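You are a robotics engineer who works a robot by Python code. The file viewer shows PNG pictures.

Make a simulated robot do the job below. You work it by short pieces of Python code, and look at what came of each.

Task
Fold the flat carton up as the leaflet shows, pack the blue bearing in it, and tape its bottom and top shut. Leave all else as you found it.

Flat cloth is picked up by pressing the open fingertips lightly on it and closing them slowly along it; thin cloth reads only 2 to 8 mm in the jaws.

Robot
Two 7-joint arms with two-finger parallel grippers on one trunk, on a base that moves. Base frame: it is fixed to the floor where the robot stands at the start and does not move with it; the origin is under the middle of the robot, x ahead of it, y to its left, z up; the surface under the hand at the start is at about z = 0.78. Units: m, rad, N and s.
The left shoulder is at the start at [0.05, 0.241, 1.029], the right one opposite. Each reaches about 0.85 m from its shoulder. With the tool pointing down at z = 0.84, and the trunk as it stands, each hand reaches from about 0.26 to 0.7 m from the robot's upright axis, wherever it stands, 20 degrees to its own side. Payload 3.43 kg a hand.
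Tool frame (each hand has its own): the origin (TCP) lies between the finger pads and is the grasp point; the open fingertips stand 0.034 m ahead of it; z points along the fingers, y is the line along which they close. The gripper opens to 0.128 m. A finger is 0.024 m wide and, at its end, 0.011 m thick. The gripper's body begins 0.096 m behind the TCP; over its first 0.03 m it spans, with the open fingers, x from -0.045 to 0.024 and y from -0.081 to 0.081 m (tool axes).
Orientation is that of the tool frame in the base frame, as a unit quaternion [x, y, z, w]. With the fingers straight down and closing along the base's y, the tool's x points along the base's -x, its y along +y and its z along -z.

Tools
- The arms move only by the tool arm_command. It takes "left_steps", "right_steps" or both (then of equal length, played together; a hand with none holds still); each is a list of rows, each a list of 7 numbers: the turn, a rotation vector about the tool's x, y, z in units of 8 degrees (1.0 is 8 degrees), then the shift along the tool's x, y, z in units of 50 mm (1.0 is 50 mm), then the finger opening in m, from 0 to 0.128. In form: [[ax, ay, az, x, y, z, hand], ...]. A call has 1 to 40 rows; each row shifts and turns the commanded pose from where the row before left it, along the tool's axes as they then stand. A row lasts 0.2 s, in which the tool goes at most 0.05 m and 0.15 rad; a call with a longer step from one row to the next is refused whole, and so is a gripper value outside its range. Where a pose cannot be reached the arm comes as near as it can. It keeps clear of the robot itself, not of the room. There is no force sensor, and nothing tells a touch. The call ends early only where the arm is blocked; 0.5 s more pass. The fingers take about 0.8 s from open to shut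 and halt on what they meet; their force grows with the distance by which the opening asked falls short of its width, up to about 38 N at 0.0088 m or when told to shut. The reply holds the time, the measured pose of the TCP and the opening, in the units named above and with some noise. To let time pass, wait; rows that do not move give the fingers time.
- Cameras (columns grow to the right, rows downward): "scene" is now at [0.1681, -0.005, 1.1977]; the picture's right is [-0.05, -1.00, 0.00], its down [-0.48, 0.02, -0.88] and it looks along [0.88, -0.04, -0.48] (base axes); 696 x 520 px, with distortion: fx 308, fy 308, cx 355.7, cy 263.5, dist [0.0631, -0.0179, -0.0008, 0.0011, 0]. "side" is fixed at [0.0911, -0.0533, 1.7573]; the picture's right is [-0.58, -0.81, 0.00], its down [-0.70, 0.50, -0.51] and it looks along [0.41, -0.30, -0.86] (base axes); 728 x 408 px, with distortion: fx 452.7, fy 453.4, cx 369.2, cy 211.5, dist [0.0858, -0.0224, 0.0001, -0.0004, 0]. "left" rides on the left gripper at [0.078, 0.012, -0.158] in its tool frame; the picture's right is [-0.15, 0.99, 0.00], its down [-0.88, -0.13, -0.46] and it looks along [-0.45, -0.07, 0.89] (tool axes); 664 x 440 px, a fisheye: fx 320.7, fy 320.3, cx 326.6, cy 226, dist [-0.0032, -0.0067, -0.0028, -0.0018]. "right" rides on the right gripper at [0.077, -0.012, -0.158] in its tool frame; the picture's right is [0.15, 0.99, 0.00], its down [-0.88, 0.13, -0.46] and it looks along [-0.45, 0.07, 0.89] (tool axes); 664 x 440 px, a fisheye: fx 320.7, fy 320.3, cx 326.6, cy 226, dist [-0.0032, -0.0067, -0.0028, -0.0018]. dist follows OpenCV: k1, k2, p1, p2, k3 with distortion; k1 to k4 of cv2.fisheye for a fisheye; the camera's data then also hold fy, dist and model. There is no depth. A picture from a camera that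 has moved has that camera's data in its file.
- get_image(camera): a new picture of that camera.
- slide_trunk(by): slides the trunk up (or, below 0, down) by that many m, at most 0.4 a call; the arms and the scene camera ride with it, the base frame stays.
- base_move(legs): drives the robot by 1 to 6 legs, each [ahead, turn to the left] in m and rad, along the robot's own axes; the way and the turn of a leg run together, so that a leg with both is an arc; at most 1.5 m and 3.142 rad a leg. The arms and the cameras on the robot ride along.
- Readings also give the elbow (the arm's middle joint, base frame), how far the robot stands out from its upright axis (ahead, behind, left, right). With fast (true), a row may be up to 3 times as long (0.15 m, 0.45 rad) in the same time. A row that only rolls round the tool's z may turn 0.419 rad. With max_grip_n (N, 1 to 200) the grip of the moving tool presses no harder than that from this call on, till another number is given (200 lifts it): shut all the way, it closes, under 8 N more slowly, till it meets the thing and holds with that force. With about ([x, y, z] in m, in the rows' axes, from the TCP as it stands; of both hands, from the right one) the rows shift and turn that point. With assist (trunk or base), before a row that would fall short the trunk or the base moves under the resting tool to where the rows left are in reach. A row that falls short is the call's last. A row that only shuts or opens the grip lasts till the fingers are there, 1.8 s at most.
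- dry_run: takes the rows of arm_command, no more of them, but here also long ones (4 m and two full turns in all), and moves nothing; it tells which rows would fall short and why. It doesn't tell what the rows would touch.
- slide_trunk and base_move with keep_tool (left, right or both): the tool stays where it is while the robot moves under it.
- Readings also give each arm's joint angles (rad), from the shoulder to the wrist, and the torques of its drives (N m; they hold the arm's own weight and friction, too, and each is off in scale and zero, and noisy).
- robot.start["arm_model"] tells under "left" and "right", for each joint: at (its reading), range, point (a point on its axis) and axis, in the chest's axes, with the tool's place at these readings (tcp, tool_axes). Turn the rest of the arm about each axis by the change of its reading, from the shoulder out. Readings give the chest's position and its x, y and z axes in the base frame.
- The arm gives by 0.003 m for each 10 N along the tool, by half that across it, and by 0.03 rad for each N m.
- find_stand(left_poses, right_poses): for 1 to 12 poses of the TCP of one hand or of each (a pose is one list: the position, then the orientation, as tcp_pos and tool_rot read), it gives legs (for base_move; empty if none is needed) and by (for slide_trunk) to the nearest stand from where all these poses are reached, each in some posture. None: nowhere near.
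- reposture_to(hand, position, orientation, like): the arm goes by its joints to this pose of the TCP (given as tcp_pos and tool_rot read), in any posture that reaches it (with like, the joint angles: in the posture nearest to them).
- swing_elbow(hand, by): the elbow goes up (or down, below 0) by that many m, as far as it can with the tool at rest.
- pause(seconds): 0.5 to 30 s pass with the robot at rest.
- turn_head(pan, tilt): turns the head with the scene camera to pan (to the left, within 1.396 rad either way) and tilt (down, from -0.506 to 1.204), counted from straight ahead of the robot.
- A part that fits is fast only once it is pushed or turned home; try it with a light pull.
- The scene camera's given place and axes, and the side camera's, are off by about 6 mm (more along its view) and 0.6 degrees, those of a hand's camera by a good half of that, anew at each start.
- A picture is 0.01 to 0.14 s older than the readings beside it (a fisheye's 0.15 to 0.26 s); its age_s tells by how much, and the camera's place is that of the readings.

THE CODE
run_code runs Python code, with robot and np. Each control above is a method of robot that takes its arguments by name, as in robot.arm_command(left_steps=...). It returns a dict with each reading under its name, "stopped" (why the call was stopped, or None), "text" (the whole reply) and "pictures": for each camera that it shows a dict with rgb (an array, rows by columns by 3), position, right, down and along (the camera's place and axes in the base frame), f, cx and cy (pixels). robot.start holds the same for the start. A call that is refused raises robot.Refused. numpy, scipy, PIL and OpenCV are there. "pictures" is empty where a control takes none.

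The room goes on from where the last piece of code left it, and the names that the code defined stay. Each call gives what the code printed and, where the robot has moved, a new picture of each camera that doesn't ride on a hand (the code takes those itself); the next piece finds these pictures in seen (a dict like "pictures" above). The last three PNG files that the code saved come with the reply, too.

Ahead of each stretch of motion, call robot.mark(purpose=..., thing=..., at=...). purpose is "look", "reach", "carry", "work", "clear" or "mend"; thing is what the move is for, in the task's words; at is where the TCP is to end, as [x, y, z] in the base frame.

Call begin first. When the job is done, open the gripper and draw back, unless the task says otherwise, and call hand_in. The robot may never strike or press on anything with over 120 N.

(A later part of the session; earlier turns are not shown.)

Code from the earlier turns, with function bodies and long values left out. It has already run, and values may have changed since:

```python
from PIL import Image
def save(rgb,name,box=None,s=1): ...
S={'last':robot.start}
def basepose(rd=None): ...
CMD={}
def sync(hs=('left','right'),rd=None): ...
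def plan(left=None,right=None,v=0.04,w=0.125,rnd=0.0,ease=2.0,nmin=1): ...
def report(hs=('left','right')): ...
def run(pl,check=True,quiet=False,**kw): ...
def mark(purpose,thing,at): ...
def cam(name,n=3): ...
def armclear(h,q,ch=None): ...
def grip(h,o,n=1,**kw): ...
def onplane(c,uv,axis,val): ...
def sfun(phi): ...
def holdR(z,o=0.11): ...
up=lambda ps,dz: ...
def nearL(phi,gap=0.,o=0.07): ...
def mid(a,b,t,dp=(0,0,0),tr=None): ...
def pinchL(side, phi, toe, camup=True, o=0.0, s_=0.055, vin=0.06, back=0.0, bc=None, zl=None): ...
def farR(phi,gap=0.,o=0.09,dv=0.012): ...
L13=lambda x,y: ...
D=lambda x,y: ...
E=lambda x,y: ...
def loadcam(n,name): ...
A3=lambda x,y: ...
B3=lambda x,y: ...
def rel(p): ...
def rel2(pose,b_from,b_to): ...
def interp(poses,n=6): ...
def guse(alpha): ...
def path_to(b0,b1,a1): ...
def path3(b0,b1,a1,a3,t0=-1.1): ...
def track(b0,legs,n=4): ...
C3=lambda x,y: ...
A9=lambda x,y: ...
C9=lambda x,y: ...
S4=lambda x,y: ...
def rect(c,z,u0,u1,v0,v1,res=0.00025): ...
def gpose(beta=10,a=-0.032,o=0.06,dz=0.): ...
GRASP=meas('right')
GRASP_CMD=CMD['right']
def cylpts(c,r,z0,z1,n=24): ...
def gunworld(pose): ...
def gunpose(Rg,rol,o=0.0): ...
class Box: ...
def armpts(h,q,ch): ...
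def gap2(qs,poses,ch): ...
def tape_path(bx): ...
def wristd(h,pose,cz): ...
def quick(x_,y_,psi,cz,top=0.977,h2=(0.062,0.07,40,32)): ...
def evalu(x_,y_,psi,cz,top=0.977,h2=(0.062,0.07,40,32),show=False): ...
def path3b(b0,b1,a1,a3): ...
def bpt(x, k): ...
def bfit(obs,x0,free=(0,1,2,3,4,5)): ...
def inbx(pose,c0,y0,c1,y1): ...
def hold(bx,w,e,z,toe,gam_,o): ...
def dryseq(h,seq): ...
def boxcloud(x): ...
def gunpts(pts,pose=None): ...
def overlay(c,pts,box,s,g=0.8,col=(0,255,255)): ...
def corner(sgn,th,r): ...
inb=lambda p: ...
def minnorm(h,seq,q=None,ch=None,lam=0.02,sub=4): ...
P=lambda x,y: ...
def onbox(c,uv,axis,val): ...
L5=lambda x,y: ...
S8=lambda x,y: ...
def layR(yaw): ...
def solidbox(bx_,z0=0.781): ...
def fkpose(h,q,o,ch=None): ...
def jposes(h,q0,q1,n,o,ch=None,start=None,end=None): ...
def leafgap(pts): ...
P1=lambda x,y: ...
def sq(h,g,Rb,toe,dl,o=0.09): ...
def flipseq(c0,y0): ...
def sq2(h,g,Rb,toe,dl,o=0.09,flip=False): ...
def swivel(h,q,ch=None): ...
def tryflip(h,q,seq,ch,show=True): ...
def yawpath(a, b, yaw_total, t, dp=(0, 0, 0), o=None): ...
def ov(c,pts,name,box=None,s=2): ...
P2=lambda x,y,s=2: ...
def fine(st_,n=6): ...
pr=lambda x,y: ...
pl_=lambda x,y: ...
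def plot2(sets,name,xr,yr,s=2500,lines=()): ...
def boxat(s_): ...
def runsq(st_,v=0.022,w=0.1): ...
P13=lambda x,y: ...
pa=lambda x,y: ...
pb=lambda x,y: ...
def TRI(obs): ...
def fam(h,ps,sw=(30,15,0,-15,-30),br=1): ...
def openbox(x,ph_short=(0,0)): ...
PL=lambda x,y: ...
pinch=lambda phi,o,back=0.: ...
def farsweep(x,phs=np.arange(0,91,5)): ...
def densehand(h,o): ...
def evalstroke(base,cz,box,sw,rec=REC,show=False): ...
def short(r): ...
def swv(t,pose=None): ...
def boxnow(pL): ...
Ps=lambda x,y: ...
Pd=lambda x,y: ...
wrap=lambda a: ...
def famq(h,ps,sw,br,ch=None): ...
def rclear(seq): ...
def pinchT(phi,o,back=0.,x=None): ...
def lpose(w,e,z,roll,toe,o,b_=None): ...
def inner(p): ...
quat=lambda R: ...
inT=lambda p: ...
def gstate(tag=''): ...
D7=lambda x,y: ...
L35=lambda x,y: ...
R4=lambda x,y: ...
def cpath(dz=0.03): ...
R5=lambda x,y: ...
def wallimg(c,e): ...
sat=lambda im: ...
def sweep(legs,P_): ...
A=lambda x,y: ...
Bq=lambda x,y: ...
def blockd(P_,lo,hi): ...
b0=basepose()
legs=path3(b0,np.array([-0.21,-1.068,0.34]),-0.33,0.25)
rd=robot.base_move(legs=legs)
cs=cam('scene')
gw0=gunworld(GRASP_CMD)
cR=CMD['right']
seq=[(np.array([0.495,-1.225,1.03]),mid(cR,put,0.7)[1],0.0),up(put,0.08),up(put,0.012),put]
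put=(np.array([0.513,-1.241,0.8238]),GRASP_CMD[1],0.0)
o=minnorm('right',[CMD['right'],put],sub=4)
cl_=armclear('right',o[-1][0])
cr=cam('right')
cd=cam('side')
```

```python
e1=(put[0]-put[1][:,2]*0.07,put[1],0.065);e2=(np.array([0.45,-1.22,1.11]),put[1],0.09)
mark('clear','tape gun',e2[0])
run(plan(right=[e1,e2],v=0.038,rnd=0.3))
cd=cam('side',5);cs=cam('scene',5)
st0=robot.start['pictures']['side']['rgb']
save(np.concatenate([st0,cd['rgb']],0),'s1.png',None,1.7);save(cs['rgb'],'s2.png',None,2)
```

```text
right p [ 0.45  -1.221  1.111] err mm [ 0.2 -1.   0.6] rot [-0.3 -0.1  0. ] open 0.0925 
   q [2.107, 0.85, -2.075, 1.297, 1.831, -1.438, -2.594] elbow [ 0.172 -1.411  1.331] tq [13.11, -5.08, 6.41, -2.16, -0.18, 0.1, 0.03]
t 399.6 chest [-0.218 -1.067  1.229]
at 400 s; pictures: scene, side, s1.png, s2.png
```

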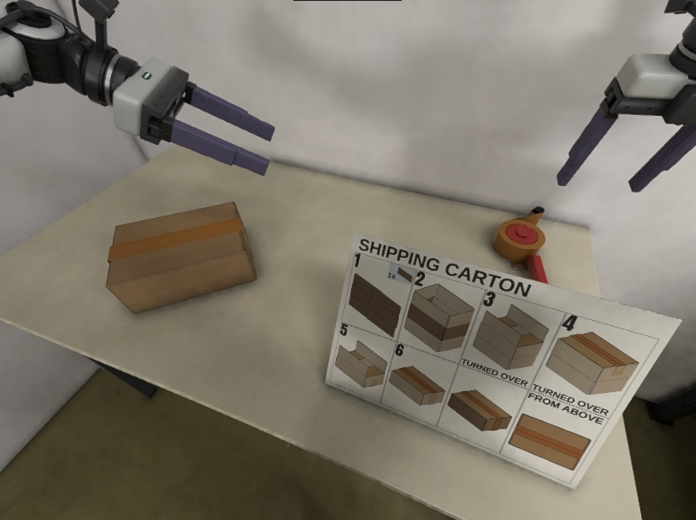

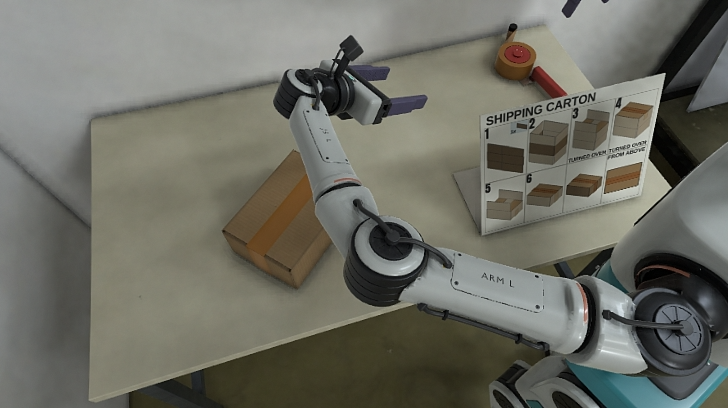

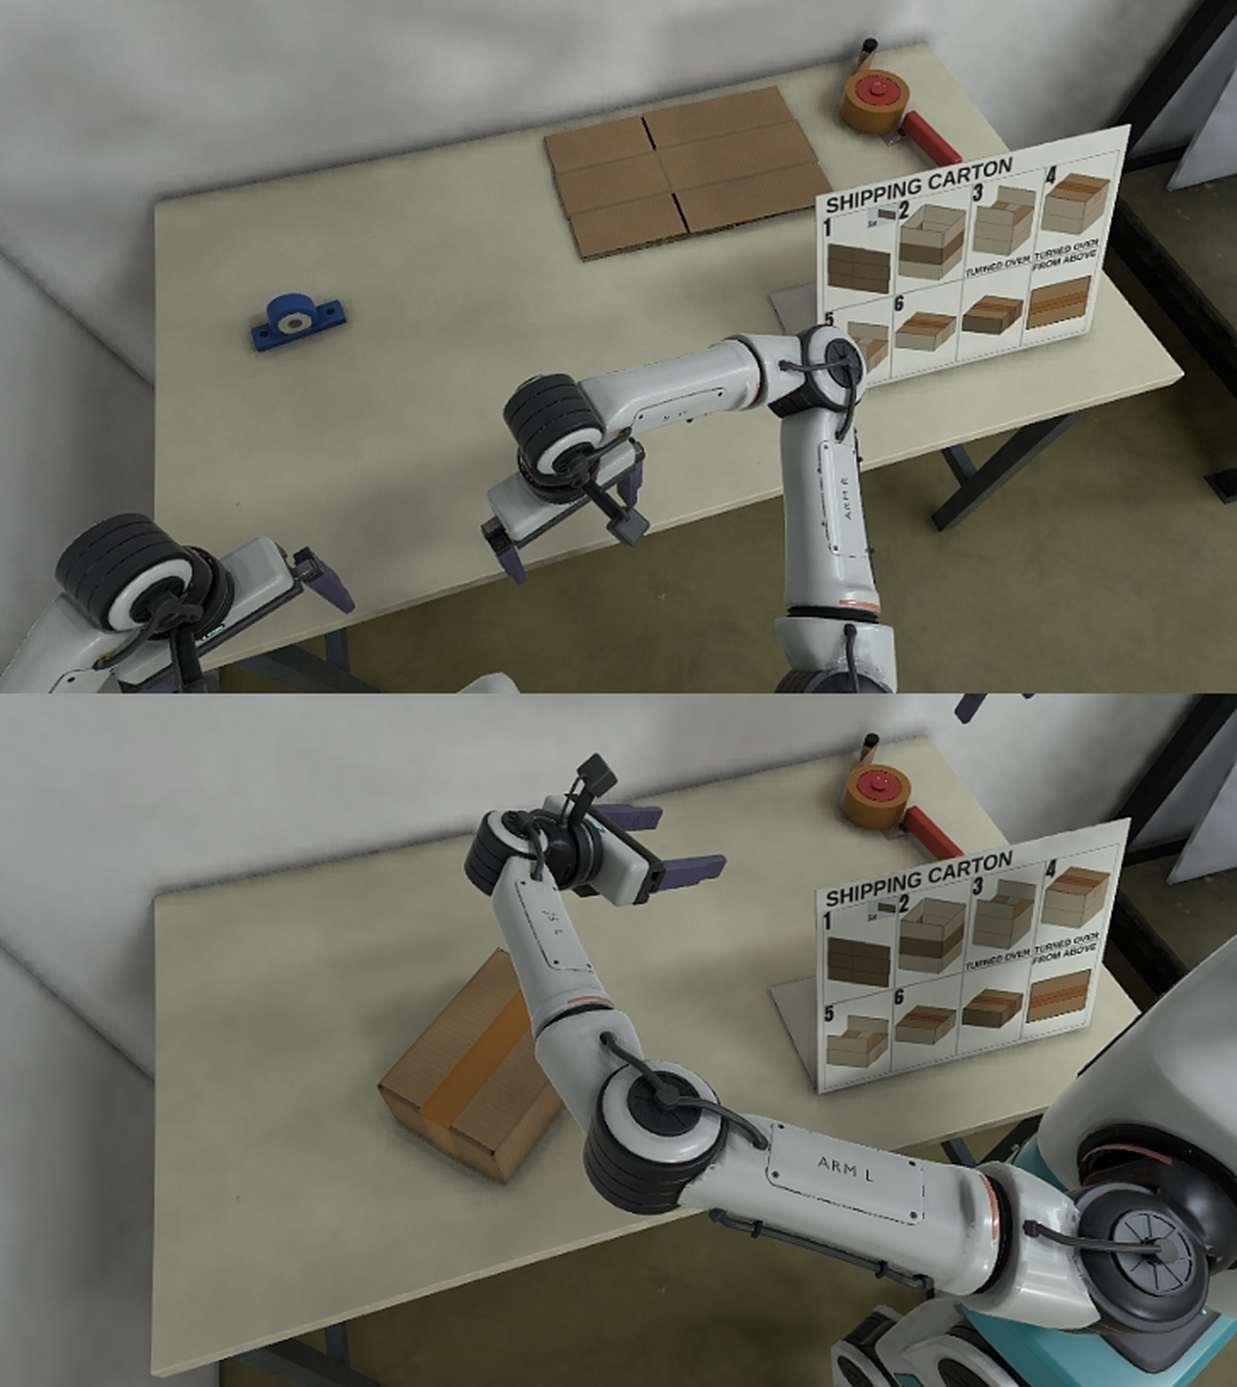

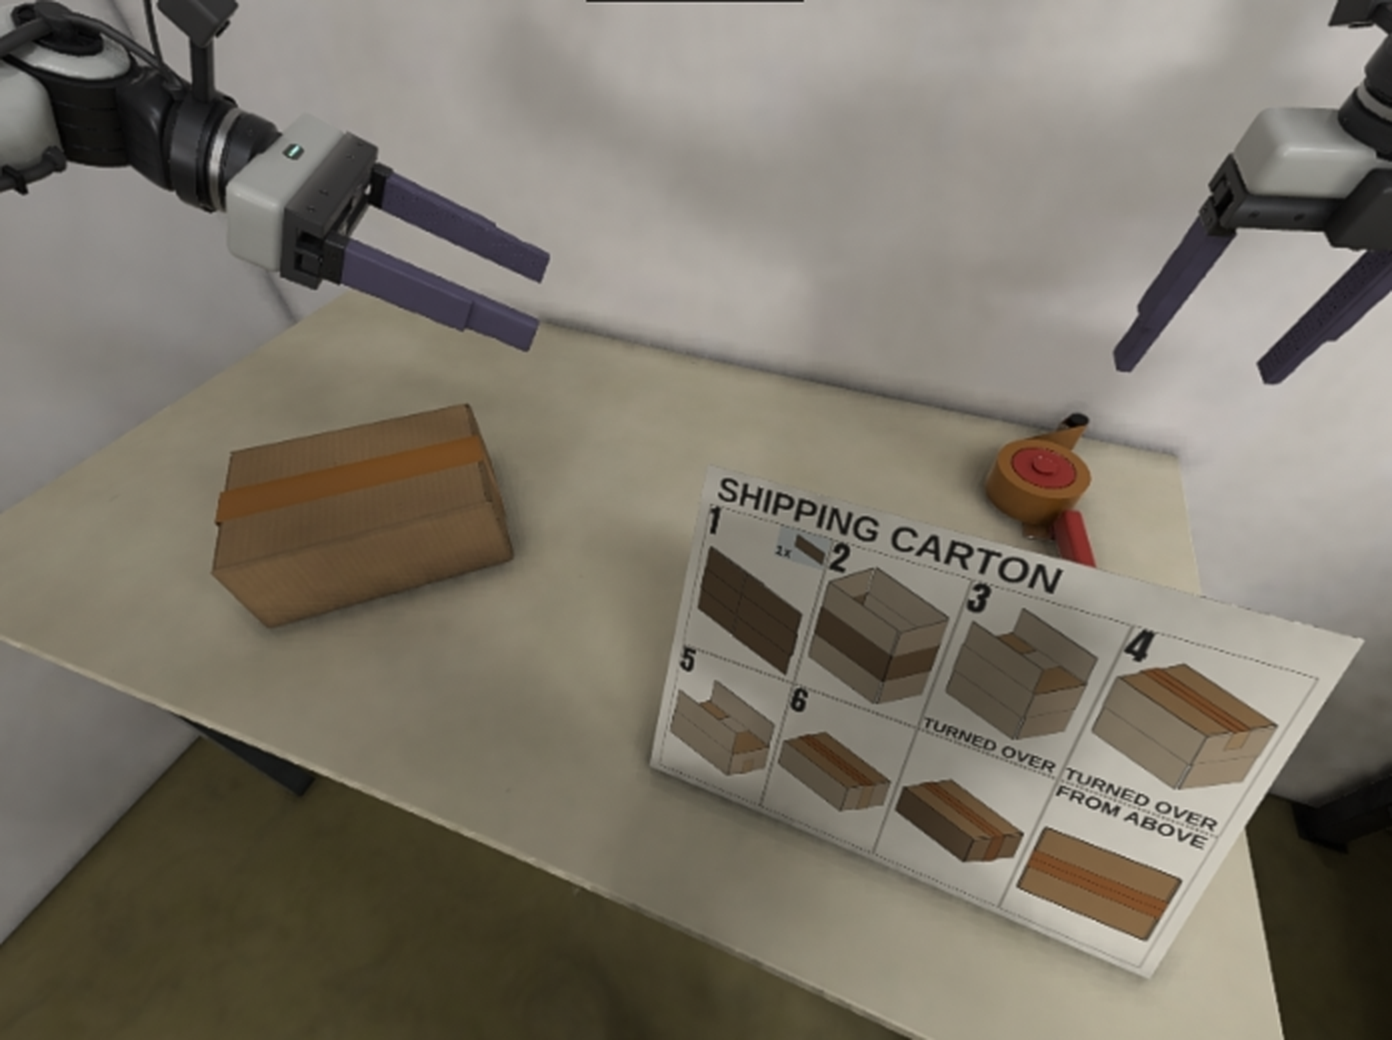

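Request:
hand_in()

```text
Handed in.
```

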